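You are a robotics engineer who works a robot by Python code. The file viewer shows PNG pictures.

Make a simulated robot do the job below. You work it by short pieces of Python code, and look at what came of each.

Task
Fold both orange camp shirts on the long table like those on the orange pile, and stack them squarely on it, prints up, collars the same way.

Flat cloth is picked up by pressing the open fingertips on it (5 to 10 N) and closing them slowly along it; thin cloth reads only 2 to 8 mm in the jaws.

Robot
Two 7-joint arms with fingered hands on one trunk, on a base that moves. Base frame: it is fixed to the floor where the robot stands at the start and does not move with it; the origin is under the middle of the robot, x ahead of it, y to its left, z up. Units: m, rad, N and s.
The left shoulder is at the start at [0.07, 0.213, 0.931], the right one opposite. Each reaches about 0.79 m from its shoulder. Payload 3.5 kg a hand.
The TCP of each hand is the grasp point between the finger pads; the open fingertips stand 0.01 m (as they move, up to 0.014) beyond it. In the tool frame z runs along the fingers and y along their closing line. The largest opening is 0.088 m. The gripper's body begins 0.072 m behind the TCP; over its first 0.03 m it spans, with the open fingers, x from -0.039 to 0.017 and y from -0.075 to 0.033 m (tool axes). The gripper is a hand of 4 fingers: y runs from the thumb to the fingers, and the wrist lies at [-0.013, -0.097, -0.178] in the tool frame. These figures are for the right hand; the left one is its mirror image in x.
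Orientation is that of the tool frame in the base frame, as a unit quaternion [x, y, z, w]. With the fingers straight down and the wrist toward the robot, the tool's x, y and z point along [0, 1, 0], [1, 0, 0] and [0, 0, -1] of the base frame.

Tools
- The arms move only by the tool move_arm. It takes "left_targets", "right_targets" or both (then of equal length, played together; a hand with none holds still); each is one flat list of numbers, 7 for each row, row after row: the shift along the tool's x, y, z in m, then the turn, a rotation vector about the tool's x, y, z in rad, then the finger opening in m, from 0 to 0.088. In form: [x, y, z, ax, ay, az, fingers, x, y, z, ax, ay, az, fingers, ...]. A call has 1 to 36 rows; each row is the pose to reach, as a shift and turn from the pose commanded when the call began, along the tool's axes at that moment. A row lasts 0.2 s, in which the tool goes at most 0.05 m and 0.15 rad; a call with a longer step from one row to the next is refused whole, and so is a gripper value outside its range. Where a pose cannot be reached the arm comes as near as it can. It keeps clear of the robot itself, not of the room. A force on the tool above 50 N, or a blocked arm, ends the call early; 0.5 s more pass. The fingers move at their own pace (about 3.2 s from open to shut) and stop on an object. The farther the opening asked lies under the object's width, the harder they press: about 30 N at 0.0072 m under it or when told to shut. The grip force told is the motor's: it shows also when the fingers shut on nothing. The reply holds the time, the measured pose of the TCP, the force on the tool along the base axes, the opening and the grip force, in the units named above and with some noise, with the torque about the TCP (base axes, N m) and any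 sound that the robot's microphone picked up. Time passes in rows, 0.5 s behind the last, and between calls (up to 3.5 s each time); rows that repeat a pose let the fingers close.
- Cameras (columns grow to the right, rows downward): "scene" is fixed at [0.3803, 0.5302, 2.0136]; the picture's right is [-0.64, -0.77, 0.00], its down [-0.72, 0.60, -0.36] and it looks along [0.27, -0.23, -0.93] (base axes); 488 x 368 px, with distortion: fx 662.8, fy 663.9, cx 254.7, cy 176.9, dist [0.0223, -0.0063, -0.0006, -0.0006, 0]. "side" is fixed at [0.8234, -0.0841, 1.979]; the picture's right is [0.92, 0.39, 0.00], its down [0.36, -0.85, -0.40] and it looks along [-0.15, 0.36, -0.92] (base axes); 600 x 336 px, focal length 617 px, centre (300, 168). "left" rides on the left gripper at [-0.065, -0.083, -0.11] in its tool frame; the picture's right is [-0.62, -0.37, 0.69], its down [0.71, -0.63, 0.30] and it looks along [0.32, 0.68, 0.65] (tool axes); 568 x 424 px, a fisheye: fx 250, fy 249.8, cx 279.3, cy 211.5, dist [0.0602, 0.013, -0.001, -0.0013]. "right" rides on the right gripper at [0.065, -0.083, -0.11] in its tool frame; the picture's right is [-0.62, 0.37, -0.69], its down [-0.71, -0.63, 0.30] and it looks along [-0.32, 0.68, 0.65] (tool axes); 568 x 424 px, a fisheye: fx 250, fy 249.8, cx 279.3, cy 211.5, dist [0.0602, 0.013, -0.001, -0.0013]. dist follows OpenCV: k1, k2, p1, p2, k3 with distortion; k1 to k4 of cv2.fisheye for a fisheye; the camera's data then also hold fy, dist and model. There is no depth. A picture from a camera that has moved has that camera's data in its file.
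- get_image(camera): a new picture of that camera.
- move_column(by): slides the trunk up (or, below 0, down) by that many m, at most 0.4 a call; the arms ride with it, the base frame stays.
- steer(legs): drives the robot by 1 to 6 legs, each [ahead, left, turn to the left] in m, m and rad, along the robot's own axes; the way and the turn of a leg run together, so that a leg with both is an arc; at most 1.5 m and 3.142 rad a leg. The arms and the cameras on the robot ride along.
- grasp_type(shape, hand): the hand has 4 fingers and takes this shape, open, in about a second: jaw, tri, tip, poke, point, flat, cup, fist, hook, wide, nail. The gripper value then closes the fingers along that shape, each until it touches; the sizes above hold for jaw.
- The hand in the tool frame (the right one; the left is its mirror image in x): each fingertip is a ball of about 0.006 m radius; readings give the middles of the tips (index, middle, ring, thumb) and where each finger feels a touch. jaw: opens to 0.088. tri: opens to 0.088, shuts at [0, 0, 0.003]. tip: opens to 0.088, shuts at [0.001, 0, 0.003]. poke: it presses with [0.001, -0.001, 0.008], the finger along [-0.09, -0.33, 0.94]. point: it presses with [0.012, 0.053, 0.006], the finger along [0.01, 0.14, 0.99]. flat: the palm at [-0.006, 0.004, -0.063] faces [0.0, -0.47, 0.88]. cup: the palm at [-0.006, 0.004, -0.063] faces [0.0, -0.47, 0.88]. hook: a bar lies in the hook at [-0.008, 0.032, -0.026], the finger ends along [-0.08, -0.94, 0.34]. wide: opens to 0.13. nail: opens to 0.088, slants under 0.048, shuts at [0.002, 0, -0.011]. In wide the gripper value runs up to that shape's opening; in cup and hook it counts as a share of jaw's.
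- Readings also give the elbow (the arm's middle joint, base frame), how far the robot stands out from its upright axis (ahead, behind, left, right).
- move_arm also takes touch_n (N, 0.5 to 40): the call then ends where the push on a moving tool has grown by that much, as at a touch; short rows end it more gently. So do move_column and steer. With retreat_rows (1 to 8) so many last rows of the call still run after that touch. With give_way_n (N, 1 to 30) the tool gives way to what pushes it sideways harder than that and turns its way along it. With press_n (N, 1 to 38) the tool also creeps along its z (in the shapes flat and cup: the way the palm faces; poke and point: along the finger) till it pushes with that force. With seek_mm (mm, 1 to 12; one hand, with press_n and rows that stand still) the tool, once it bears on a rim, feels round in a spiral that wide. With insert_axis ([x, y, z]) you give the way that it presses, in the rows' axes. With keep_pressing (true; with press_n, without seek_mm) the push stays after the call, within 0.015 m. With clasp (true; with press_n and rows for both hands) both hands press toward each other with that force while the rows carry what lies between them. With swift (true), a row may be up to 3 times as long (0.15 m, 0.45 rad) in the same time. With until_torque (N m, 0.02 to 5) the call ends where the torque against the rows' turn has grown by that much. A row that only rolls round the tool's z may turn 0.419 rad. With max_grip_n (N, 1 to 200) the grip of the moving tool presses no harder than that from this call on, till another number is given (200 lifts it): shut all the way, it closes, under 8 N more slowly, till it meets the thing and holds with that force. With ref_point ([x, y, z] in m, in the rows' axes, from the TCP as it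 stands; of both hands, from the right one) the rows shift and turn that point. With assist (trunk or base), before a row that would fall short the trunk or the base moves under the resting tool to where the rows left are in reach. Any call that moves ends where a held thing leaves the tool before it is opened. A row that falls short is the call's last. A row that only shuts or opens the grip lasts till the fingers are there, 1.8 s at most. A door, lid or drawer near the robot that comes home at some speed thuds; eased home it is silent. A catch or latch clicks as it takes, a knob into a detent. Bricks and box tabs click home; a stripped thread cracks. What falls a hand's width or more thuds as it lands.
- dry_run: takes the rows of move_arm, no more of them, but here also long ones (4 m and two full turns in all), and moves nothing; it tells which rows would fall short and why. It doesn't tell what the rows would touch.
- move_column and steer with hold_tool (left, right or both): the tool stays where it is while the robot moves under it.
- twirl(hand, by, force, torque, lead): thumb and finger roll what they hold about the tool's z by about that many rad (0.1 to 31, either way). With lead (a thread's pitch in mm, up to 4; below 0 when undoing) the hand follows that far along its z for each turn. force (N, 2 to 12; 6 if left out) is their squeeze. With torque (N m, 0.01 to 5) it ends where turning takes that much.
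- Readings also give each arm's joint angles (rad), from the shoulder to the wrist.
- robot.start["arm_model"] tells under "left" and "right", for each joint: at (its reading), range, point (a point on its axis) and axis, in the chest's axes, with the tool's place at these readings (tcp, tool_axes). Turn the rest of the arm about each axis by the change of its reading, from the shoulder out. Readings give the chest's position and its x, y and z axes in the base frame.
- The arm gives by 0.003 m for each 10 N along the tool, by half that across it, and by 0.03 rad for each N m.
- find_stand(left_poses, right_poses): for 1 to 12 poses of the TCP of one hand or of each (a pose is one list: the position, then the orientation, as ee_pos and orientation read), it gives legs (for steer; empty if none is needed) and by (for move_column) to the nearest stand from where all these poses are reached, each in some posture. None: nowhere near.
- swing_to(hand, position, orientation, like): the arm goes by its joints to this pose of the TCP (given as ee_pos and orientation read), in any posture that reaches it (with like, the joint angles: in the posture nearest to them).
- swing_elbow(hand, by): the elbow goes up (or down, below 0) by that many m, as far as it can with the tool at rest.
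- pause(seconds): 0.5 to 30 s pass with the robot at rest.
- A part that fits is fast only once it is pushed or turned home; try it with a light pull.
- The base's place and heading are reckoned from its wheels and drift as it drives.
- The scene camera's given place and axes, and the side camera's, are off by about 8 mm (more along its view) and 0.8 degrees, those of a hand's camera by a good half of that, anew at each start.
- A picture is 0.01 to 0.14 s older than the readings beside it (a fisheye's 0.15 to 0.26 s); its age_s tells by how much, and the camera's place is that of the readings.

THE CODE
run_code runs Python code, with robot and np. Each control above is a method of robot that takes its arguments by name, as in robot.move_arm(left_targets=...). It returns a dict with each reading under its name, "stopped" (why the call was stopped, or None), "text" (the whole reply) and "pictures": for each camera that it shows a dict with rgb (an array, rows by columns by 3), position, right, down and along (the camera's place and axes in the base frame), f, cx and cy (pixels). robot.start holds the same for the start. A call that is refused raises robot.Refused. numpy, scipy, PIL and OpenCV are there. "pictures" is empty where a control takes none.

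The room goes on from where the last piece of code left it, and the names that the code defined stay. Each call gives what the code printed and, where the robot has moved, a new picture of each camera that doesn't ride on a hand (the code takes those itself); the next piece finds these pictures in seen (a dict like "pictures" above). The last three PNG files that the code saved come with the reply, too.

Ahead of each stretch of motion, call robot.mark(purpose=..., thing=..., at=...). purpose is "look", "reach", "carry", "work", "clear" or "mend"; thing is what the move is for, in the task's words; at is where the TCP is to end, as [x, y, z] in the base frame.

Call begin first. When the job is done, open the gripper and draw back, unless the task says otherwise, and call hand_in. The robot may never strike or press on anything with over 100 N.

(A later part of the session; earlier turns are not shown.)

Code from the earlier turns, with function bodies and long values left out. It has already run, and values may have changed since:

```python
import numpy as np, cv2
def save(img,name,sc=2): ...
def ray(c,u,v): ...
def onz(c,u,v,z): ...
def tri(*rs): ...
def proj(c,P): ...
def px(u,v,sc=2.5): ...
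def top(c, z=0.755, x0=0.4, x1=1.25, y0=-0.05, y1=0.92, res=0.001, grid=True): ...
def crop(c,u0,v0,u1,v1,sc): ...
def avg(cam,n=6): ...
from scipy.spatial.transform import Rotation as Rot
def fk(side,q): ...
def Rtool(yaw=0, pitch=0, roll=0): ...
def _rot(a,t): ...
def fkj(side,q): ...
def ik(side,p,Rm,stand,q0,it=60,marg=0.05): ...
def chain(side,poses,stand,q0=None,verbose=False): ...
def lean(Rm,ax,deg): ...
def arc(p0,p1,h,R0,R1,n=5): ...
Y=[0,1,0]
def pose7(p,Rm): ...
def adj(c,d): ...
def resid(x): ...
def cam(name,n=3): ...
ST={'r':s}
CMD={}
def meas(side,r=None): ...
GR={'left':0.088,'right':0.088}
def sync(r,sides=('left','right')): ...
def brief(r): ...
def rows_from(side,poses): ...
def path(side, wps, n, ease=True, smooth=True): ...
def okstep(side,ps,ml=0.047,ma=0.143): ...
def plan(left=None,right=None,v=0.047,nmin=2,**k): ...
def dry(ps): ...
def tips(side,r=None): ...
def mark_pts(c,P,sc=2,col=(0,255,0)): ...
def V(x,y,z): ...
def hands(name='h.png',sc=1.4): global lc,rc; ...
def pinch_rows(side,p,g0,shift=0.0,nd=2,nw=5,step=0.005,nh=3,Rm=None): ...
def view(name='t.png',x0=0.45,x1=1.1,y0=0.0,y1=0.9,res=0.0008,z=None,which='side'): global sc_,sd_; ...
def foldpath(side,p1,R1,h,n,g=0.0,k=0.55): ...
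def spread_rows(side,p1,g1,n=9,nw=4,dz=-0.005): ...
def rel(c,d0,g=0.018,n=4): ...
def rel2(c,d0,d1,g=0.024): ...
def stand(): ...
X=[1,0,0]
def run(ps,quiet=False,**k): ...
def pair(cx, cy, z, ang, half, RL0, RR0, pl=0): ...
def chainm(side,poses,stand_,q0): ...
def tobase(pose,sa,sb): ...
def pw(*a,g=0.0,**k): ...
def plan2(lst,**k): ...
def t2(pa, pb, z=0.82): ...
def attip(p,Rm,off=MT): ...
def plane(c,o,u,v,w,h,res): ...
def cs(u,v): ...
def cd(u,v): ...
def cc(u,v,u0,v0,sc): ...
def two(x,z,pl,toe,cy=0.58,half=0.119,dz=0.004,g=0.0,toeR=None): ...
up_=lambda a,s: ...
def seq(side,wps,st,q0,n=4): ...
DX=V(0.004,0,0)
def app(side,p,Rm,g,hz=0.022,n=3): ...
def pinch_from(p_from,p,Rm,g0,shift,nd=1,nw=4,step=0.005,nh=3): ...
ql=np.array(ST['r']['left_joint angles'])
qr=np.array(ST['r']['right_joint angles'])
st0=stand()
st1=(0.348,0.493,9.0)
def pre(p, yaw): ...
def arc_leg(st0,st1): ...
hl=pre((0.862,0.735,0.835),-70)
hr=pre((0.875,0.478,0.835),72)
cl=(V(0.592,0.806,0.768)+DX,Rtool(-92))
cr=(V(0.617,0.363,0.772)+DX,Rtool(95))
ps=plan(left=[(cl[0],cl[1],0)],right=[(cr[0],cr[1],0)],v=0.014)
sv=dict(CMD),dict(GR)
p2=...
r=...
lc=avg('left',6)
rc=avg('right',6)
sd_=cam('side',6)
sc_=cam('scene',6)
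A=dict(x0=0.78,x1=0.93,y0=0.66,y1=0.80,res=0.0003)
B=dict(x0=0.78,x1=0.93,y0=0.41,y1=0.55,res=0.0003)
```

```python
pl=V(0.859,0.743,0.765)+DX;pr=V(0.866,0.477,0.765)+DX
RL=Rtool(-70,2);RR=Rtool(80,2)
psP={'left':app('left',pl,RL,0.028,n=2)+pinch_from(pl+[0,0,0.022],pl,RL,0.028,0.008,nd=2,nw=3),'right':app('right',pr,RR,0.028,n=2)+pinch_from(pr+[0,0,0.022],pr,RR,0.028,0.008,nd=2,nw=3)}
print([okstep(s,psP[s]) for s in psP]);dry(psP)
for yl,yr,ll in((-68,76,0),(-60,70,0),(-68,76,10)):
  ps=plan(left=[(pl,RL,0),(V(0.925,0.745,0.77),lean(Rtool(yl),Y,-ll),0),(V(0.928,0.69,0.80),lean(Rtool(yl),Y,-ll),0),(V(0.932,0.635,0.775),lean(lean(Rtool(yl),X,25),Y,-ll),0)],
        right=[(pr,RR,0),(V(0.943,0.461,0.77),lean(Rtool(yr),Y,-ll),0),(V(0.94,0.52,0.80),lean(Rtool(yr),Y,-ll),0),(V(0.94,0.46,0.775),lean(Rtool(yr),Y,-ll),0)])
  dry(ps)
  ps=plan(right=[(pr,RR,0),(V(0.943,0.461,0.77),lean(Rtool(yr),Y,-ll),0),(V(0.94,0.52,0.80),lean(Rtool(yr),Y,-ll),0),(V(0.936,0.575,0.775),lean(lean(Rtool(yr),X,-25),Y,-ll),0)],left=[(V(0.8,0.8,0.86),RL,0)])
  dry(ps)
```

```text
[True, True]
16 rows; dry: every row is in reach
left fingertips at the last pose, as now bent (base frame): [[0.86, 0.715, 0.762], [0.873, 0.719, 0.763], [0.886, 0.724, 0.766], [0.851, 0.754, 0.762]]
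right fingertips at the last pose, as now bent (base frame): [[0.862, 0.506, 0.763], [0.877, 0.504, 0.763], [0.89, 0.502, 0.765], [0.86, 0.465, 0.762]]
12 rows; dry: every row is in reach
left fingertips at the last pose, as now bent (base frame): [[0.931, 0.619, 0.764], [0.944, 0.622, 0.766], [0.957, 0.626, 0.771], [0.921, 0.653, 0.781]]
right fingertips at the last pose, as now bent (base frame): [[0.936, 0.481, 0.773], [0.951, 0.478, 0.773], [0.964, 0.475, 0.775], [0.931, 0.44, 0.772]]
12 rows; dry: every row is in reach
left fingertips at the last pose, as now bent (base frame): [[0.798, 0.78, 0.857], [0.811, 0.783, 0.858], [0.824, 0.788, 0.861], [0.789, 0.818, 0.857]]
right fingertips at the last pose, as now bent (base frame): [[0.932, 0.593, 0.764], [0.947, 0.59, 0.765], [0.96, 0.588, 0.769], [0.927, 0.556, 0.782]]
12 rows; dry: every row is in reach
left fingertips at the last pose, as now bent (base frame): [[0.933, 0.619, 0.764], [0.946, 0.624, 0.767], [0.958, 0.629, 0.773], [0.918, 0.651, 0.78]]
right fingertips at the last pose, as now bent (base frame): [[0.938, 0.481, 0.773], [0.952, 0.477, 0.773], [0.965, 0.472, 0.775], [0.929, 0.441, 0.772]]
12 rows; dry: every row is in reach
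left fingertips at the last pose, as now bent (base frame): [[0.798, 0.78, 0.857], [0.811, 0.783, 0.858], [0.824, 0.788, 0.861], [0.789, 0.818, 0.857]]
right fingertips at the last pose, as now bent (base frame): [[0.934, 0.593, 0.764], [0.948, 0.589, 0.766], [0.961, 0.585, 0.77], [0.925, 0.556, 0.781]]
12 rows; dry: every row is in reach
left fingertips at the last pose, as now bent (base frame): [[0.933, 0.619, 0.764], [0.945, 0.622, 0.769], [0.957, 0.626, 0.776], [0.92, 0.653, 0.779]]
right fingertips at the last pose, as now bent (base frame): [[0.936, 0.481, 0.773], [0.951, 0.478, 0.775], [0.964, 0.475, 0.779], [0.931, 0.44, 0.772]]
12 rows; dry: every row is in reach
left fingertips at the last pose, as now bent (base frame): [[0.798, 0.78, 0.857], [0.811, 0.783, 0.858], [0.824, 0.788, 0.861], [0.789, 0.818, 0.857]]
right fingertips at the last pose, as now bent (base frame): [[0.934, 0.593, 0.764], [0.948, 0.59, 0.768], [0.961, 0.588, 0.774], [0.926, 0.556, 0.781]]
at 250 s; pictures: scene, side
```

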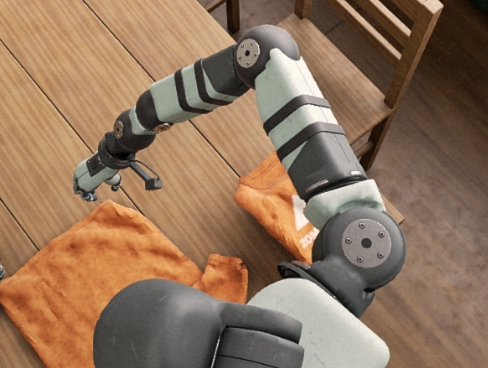

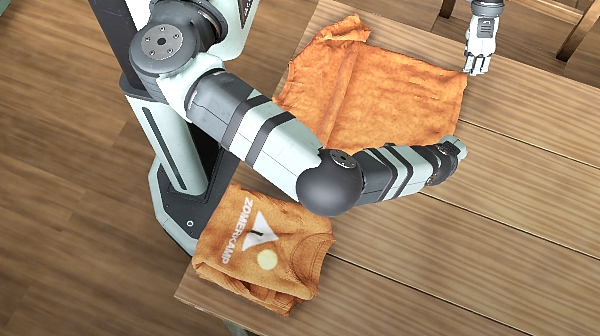

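```python
robot.mark(purpose='reach',thing='hem corners of the second orange camp shirt',at=pl.tolist())
r=run(psP,press_n=7,max_grip_n=16)
if min(r['left_grip_width'],r['right_grip_width'])>0.003:
    robot.mark(purpose='work',thing='second orange camp shirt: draw it flat by the hem',at=[0.92,0.745,0.772])
    ps=plan(left=[(CMD['left'][0]+[0.008,0.001,0.011],Rtool(-70),0),(V(0.92,0.745,0.772)+DX,Rtool(-68),0)],right=[(CMD['right'][0]+[0.008,-0.002,0.011],Rtool(80),0),(V(0.934,0.462,0.772)+DX,Rtool(78),0)],v=0.018)
    r=run(ps)
hands('h.png',1.5);view('t.png',0.45,1.0,0.28,0.88,0.0007,0.758,'both')
```

```text
t 254.0 stopped: None
  left [0.8589, 0.7347, 0.7597] F [-0.7, 1.3, 8.9] w 0.0094 gf 15.9 q [1.34, 0.49, 0.96, 0.99, 0.24, -0.6, -2.07]
  right [0.8647, 0.4862, 0.7594] F [0.9, -0.9, 7.2] w 0.0082 gf 16.1 q [1.45, 0.43, 0.74, 1.32, 0.0, -0.23, -1.72]
t 256.1 stopped: None
  left [0.9165, 0.7456, 0.7702] F [0.3, -1.8, -0.3] w 0.0036 gf 15.8 q [1.28, 0.24, 0.89, 0.48, 0.23, -0.86, -1.98]
  right [0.9291, 0.4615, 0.7702] F [-0.5, 1.4, 0.0] w 0.0065 gf 15.4 q [1.44, 0.36, 0.73, 1.02, 0.04, -0.45, -1.67]
at 256 s; pictures: scene, side, h.png, t.png
```

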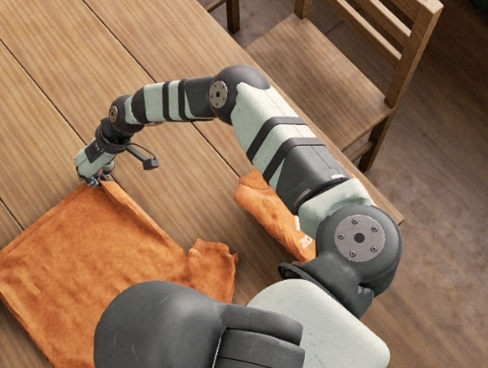

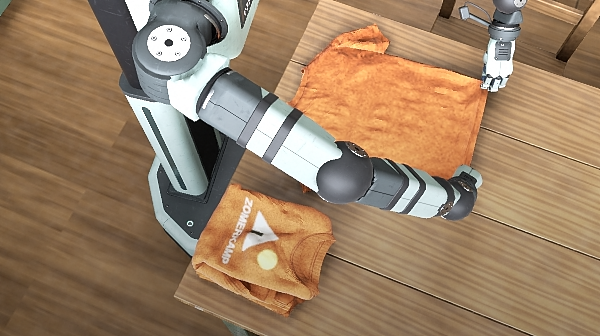

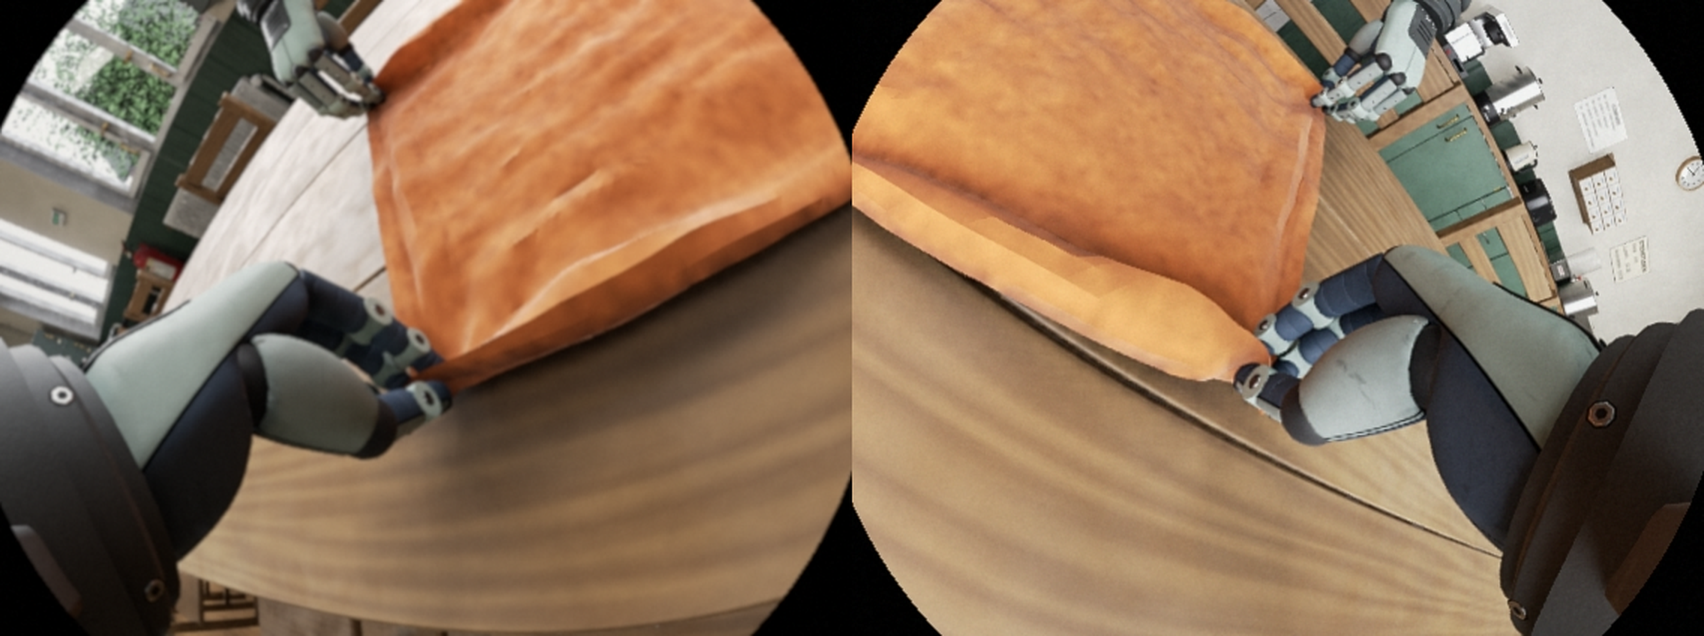

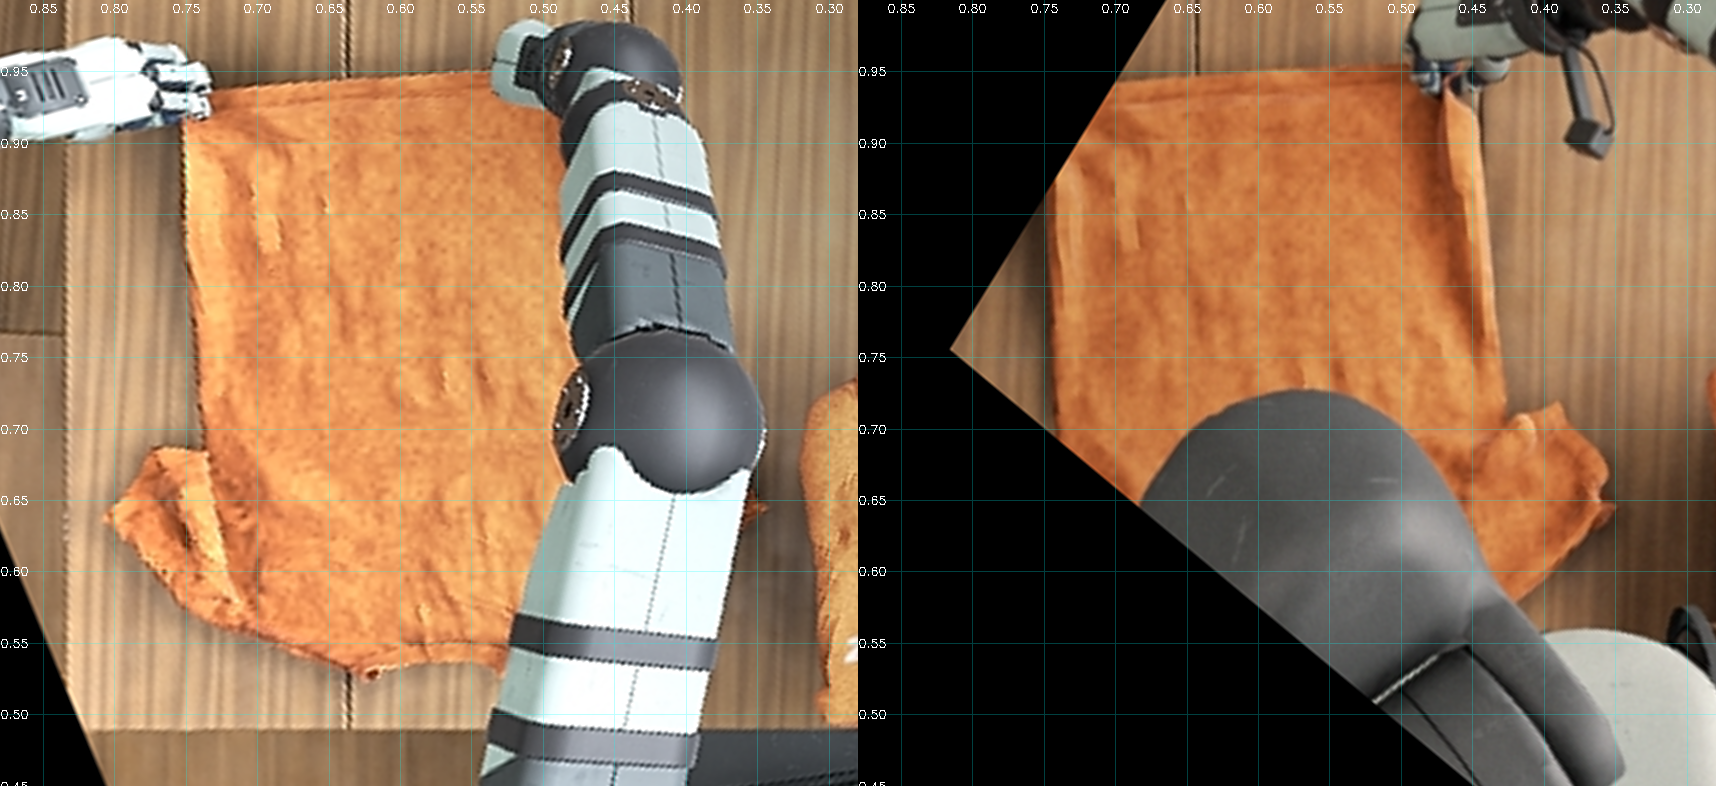

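```python
ql=np.array(ST['r']['left_joint angles']);qr=np.array(ST['r']['right_joint angles']);print(stand(),ST['r']['left_elbow'],ST['r']['right_elbow'])
for yaw in (70,85,100):
    print(yaw,'X',seq('right',[((0.85,0.52,0.85),Rtool(yaw)),((0.66,0.75,0.84),Rtool(yaw)),((0.637,0.79,0.76),Rtool(yaw)),((0.63,0.68,0.85),Rtool(yaw)),((0.635,0.53,0.785),lean(Rtool(yaw),X,25))],stand(),qr))
    print(yaw,'Y',seq('left',[((0.85,0.68,0.85),Rtool(-yaw)),((0.67,0.41,0.84),Rtool(-yaw)),((0.645,0.37,0.76),Rtool(-yaw)),((0.645,0.48,0.85),Rtool(-yaw)),((0.63,0.63,0.785),lean(Rtool(-yaw),X,-25))],stand(),ql))
for yaw in (70,85,100):
    ps=plan(right=[(V(0.90,0.47,0.83),Rtool(78),0.028),(V(0.67,0.74,0.83),Rtool(yaw),0.028),(V(0.64,0.79,0.76),Rtool(yaw),0.028)]);dry(ps)
    ps=plan(left=[(V(0.90,0.73,0.83),Rtool(-68),0.028),(V(0.68,0.42,0.83),Rtool(-yaw),0.028),(V(0.65,0.37,0.76),Rtool(-yaw),0.028)]);dry(ps)
```

```text
(0.3494, 0.4943, np.float64(9.131691786644565), 1.2114) [0.643, 0.807, 1.11] [0.7349, 0.2519, 1.1549]
70 X (np.float64(0.00024706028335078935), np.float64(0.04999999999999999), array([ 1.08846708,  0.70423029,  0.73890186,  2.03767765, -0.57082965,
        0.27489672, -2.14711062]))
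70 Y (np.float64(0.0002784503609434895), np.float64(0.3159874996223798), array([ 1.20048248,  0.94357524,  0.84487721,  1.9062357 , -0.15515968,
       -0.27173842, -2.20489393]))
85 X (np.float64(0.0002398797646247058), np.float64(0.04999999999999999), array([ 1.1430356 ,  0.71552379,  0.77255266,  1.98986404, -0.4071173 ,
        0.09434856, -2.25509137]))
85 Y (np.float64(0.000281324202917053), np.float64(0.2930035560060348), array([ 1.27795029,  0.86901493,  0.79426129,  1.83243438, -0.0946674 ,
       -0.43224145, -2.35506464]))
100 X (np.float64(0.0002868837784271435), np.float64(0.04999999999999999), array([ 1.12517728,  0.74698696,  0.9237453 ,  1.94243213, -0.15686828,
       -0.07112552, -2.42166709]))
100 Y (np.float64(0.00029953989156716), np.float64(0.2328659824104707), array([ 1.36423884,  0.76771196,  0.71414776,  1.76715123, -0.06151462,
       -0.5656202 , -2.50397718]))
17 rows; dry: every row is in reach
right fingertips at the last pose, as now bent (base frame): [[0.633, 0.801, 0.759], [0.648, 0.793, 0.76], [0.66, 0.786, 0.761], [0.634, 0.79, 0.763]]
17 rows; dry: every row is in reach
left fingertips at the last pose, as now bent (base frame): [[0.643, 0.36, 0.758], [0.655, 0.366, 0.759], [0.666, 0.376, 0.762], [0.642, 0.373, 0.761]]
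17 rows; dry: every row is in reach
right fingertips at the last pose, as now bent (base frame): [[0.631, 0.8, 0.759], [0.646, 0.796, 0.76], [0.66, 0.792, 0.761], [0.634, 0.789, 0.763]]
17 rows; dry: every row is in reach
left fingertips at the last pose, as now bent (base frame): [[0.641, 0.36, 0.758], [0.654, 0.363, 0.759], [0.667, 0.37, 0.762], [0.643, 0.374, 0.761]]
17 rows; dry: every row is in reach
right fingertips at the last pose, as now bent (base frame): [[0.628, 0.798, 0.759], [0.644, 0.799, 0.76], [0.659, 0.798, 0.761], [0.634, 0.789, 0.763]]
17 rows; dry: every row is in reach
left fingertips at the last pose, as now bent (base frame): [[0.638, 0.362, 0.758], [0.652, 0.361, 0.759], [0.666, 0.364, 0.762], [0.644, 0.374, 0.761]]
at 256 s; pictures: scene, side
```

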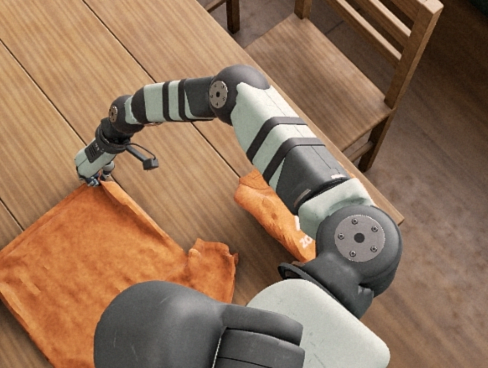

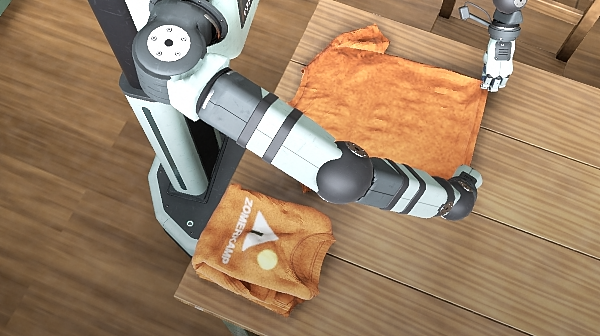

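```python
c=(CMD['left'][0]+V(0,-0.001,-0.004)+DX,Rtool(-68,3))
rows=[(c[0],c[1],0.0),(c[0],c[1],0.012),(c[0]+[0,0.002,0],c[1],0.026),(c[0]+[0,0.004,0.003],c[1],0.026),(c[0]+[-0.002,0.006,0.024],c[1],0.026)]
sv=dict(CMD),dict(GR);CMD['left']=rows[-1][:2];GR['left']=0.026
hv=V(0.652,0.378,0.812)+DX
p2=plan(left=[(V(0.885,0.72,0.835),Rtool(-70),0.026),(V(0.70,0.52,0.85),Rtool(-80),0.028),(hv,Rtool(-85),0.028)],v=0.046)
CMD.update(sv[0]);GR.update(sv[1]);ps={'left':rows+p2['left']}
r=dry(ps)
if 'every row' in r['text']:
    robot.mark(purpose='reach',thing='right sleeve of the second orange camp shirt',at=hv.tolist())
    r=run(ps);hands('h.png',1.5);sd_=cam('side',6);sc_=cam('scene',6)
    B=dict(x0=0.56,x1=0.76,y0=0.31,y1=0.49,res=0.0003)
    save(np.hstack([top(lc,0.76,**B),top(sc_,0.76,**B),top(sd_,0.76,**B)]),'t.png',1)
```

```text
20 rows; dry: every row is in reach
left fingertips at the last pose, as now bent (base frame): [[0.643, 0.368, 0.81], [0.656, 0.371, 0.811], [0.669, 0.378, 0.814], [0.645, 0.381, 0.813]]
t 261.2 stopped: None
  left [0.6465, 0.377, 0.8139] F [0.4, -0.2, -0.3] w 0.0279 gf 0.0 q [1.38, -0.05, 1.1, 1.74, 0.48, 0.29, -1.62]
  right [0.9293, 0.4603, 0.77] F [-0.3, 0.3, 0.0] w 0.0065 gf 16.3 q [1.44, 0.36, 0.73, 1.02, 0.04, -0.45, -1.67]
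at 261 s; pictures: scene, side, h.png, t.png
```

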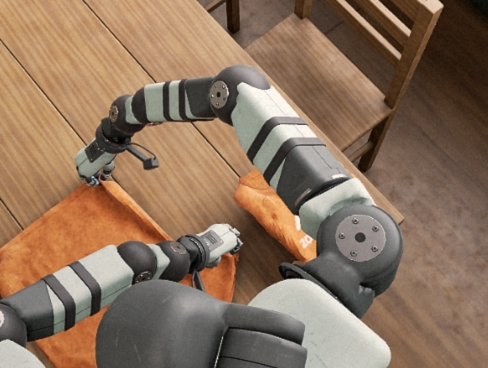

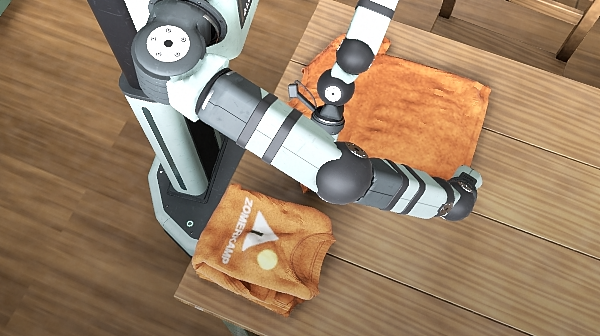

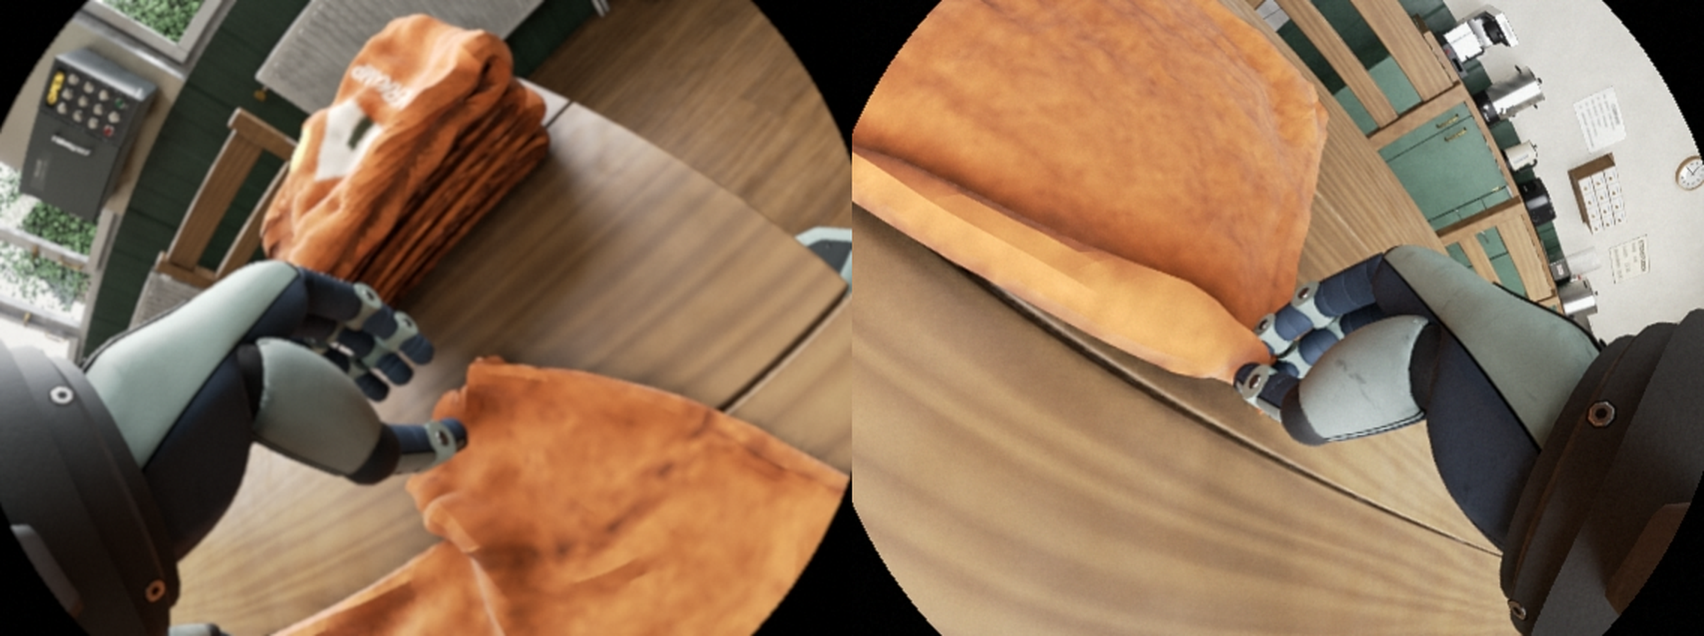

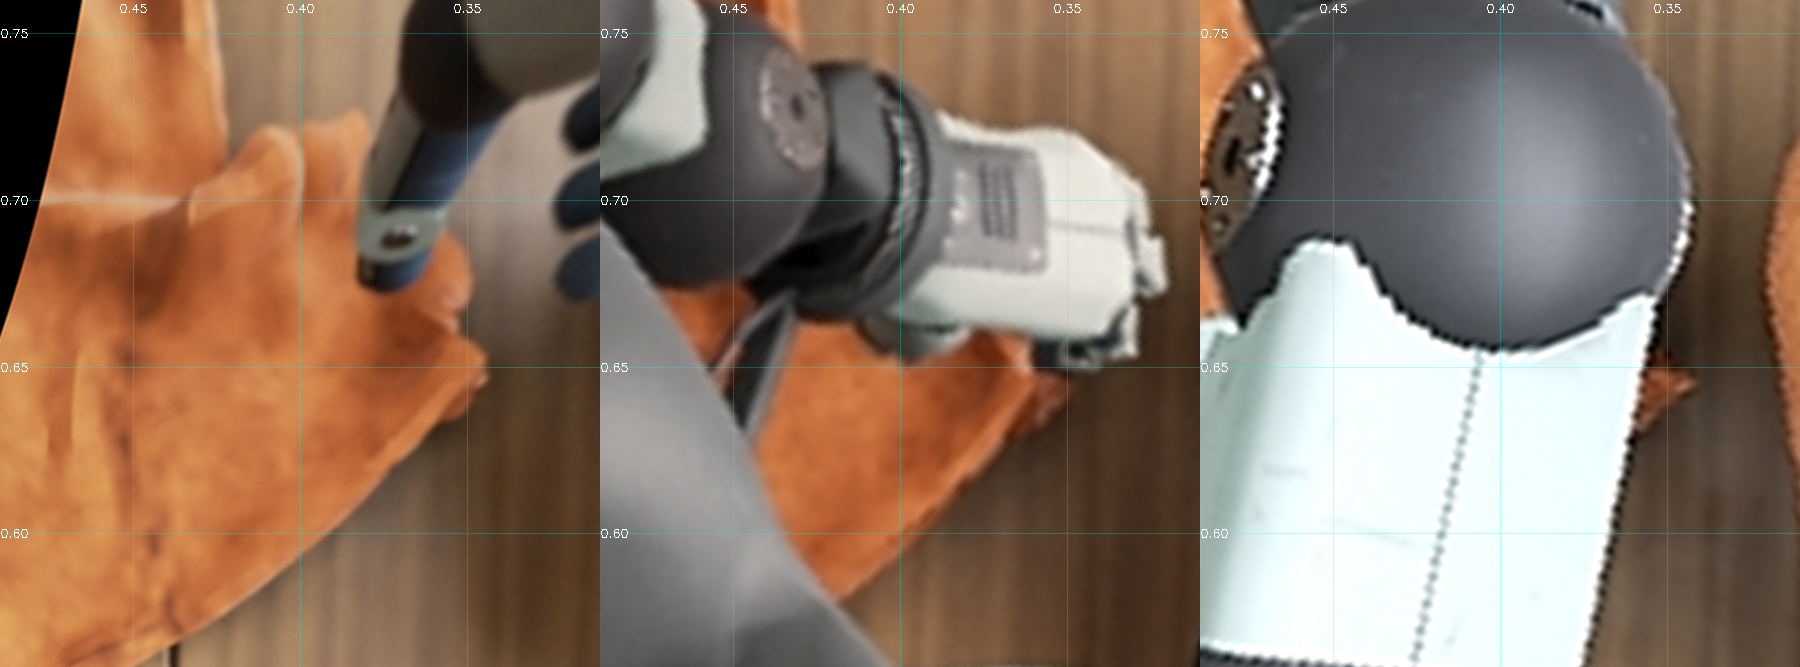

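```python
pl=V(0.657,0.366,0.765)+DX;RL=Rtool(-88,-2)
ps={'left':app('left',pl,RL,0.028,n=1)+pinch_from(pl+[0,0,0.022],pl,RL,0.028,-0.008,nd=2,nw=3)}
print(okstep('left',ps['left']));r=dry(ps)
if 'every row' in r['text']:
    r=run(ps,press_n=7,max_grip_n=16)
    eL=(V(0.637,0.615,0.778)+DX,lean(Rtool(-82),X,-28));eR=(V(0.921,0.566,0.771)+DX,lean(Rtool(84),X,-28))
    psF={'left':foldpath('left',eL[0],eL[1],0.055,12),'right':foldpath('right',eR[0],eR[1],0.024,12)}
    print([okstep(s,psF[s]) for s in psF],[round(float(np.linalg.norm(a[0]-b[0])),3) for a,b in zip(psF['left'],psF['right'])]);dry(psF)
    hands('h.png',1.5)
```

```text
True
15 rows; dry: every row is in reach
left fingertips at the last pose, as now bent (base frame): [[0.648, 0.355, 0.761], [0.662, 0.355, 0.761], [0.676, 0.355, 0.764], [0.652, 0.396, 0.764]]
t 264.9 stopped: None
  left [0.6521, 0.3714, 0.7621] F [0.9, -1.4, 9.4] w 0.0061 gf 16.4 q [1.3, -0.13, 1.0, 1.53, 0.39, 0.18, -1.74]
  right [0.929, 0.4602, 0.7701] F [-0.2, 0.1, 0.0] w 0.0065 gf 15.5 q [1.44, 0.36, 0.73, 1.02, 0.04, -0.45, -1.67]
[True, True] [0.29, 0.288, 0.286, 0.285, 0.283, 0.283, 0.283, 0.284, 0.285, 0.286, 0.287, 0.288]
12 rows; dry: every row is in reach
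left fingertips at the last pose, as now bent (base frame): [[0.631, 0.608, 0.779], [0.644, 0.613, 0.778], [0.658, 0.616, 0.777], [0.632, 0.621, 0.776]]
right fingertips at the last pose, as now bent (base frame): [[0.912, 0.573, 0.765], [0.927, 0.57, 0.768], [0.94, 0.567, 0.771], [0.914, 0.566, 0.773]]
at 265 s; pictures: scene, side, h.png
```

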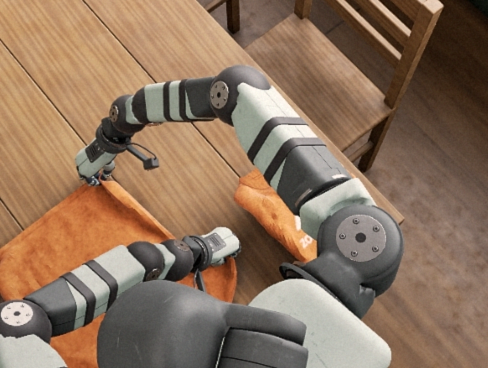

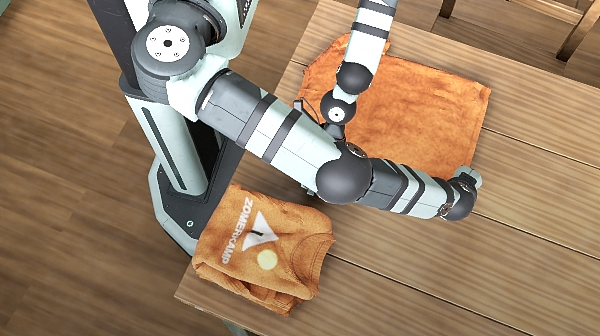

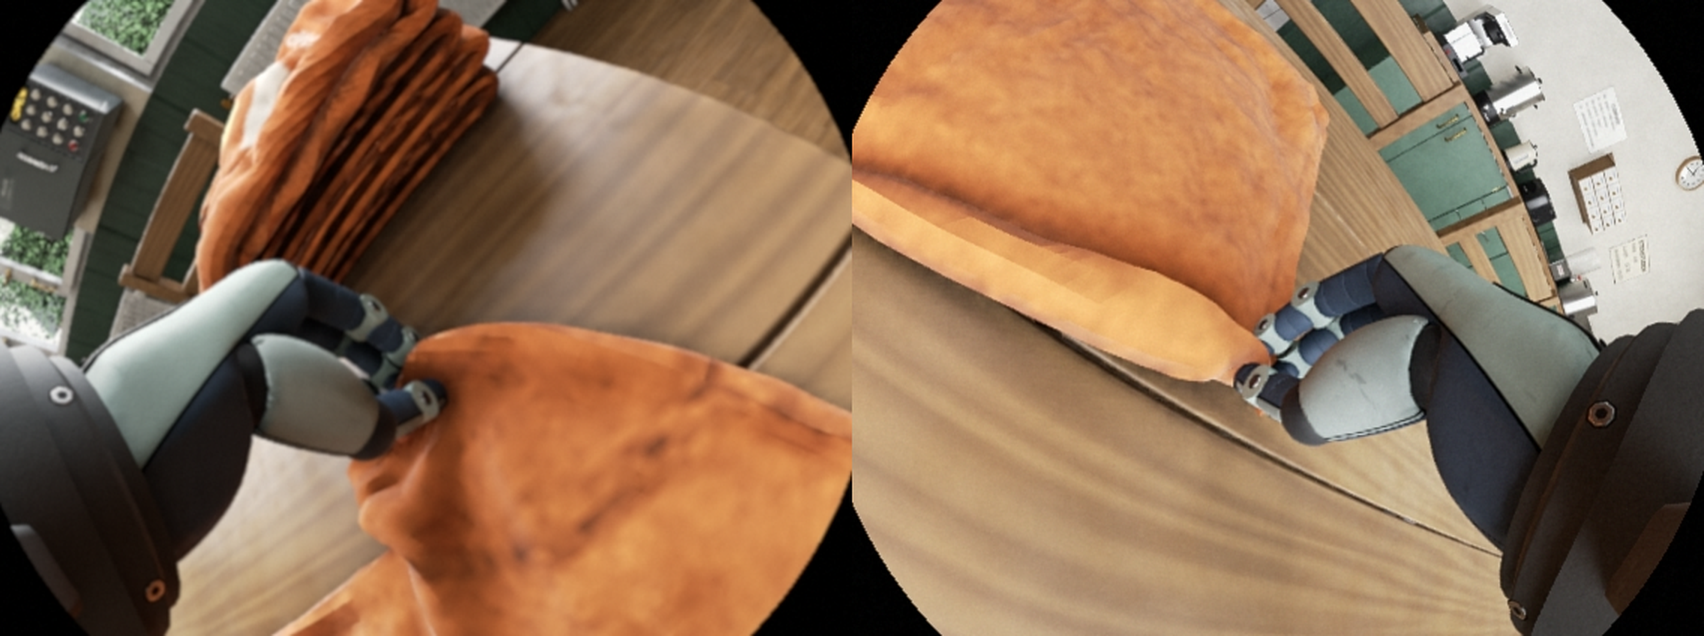

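```python
robot.mark(purpose='work',thing='second orange camp shirt: fold the right side in',at=eL[0].tolist())
r=run(psF);hands('h.png',1.5);view('t.png',0.45,1.0,0.28,0.88,0.0007,0.76,'both')
```

```text
t 268.9 stopped: None
  left [0.6347, 0.6182, 0.7777] F [0.9, -2.5, 0.1] w 0.0032 gf 15.4 q [1.23, 0.83, 0.8, 1.78, -0.18, -0.44, -2.3]
  right [0.9186, 0.5675, 0.7706] F [-0.4, 0.3, 0.0] w 0.0061 gf 16.5 q [1.25, -0.34, 0.13, 0.21, 0.18, -0.91, -1.2]
at 269 s; pictures: scene, side, h.png, t.png
```

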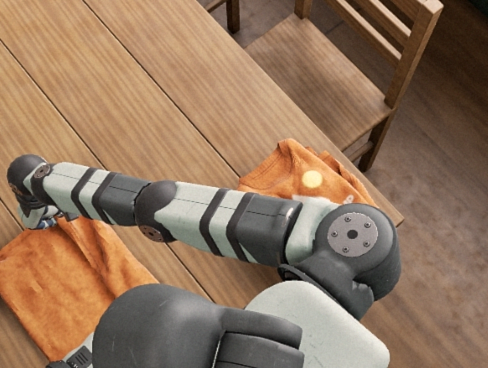

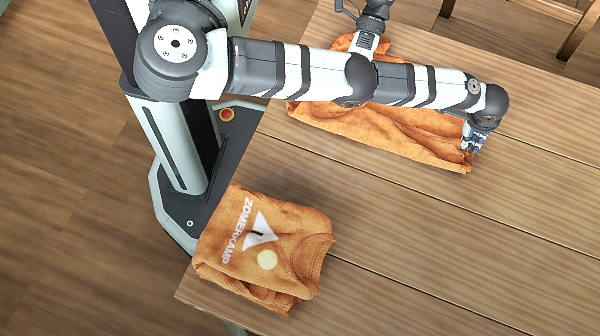

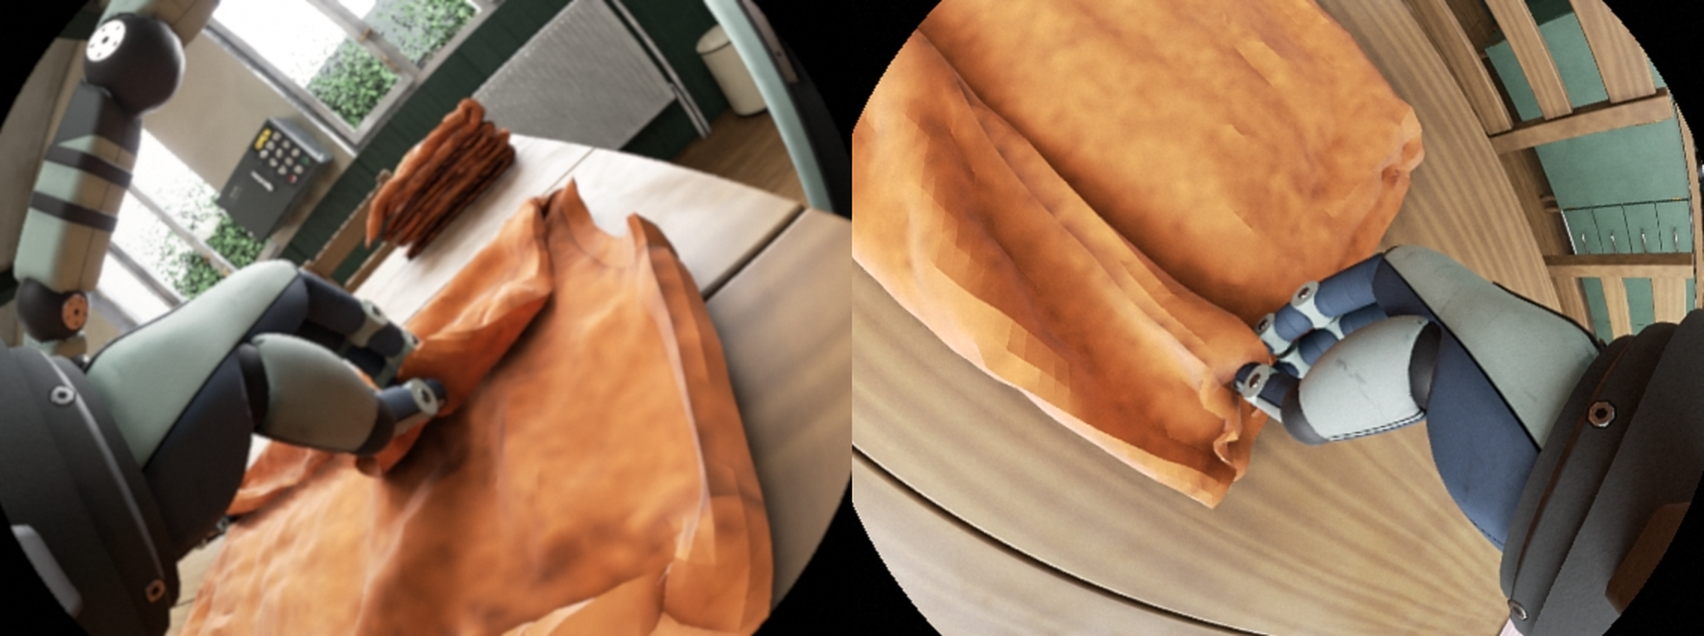

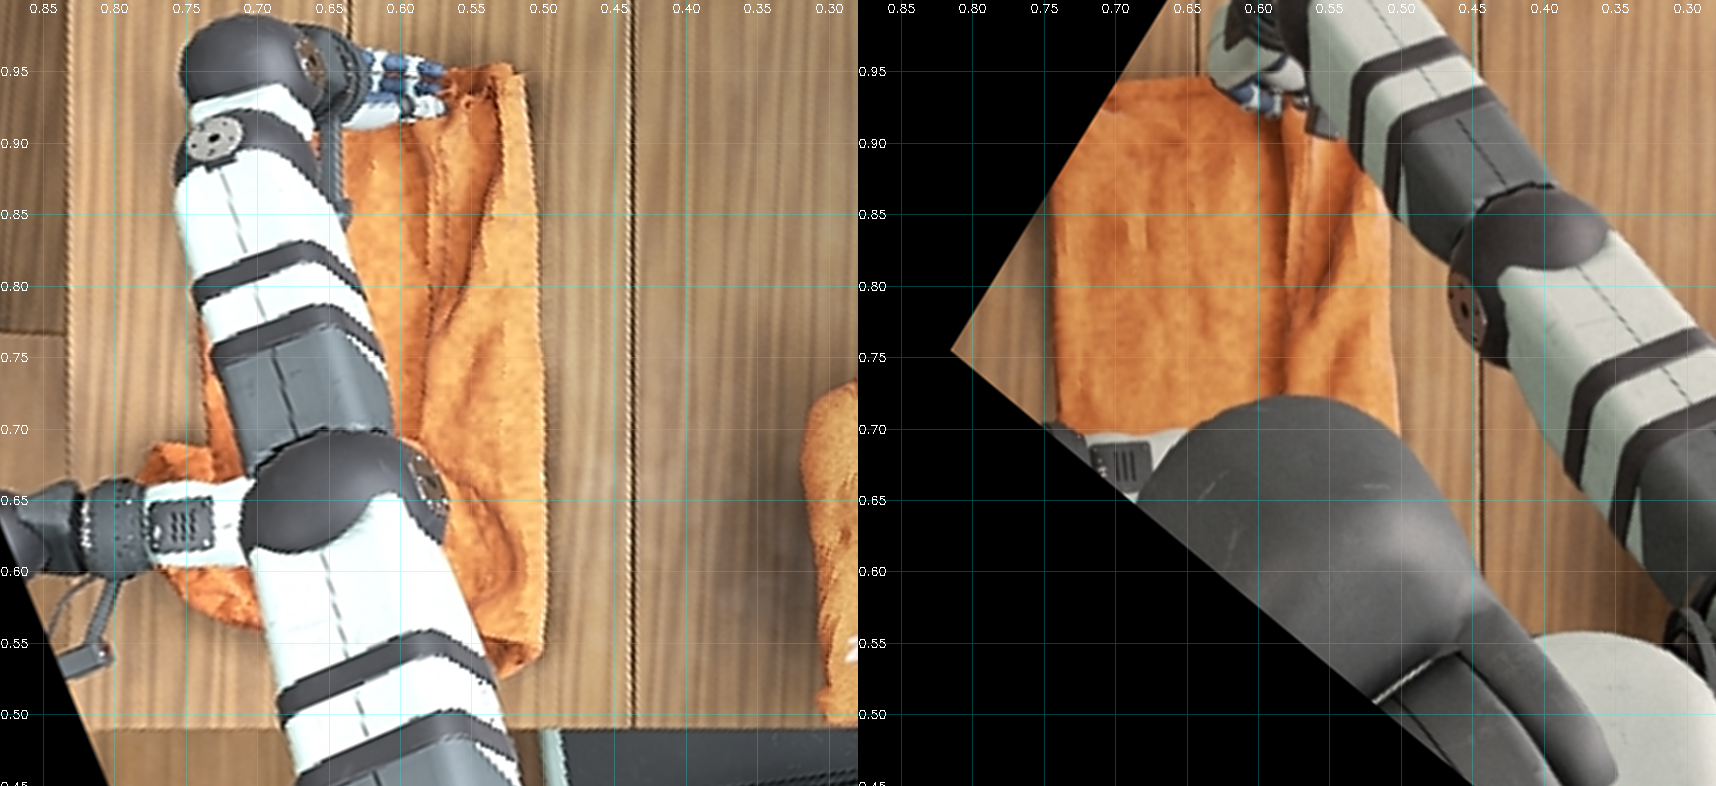

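```python
e2=(V(0.919,0.587,0.774)+DX,lean(Rtool(80),X,-18))
ps=plan(right=[(e2[0],e2[1],0)],v=0.008);r=dry(ps)
if 'every row' in r['text']:
    r=run(ps);hands('h.png',1.5);view('t.png',0.45,1.0,0.4,0.88,0.0007,0.76,'both')
```

```text
4 rows; dry: every row is in reach
right fingertips at the last pose, as now bent (base frame): [[0.909, 0.594, 0.77], [0.924, 0.589, 0.772], [0.936, 0.585, 0.775], [0.911, 0.585, 0.777]]
t 270.8 stopped: None
  left [0.6347, 0.6182, 0.7777] F [0.8, -2.4, 0.1] w 0.0032 gf 16.1 q [1.23, 0.83, 0.8, 1.78, -0.18, -0.44, -2.3]
  right [0.9127, 0.5845, 0.7757] F [-0.2, 0.3, -0.1] w 0.0058 gf 16.2 q [1.45, -0.19, 0.5, 0.68, 0.27, -0.55, -1.34]
at 271 s; pictures: scene, side, h.png, t.png
```

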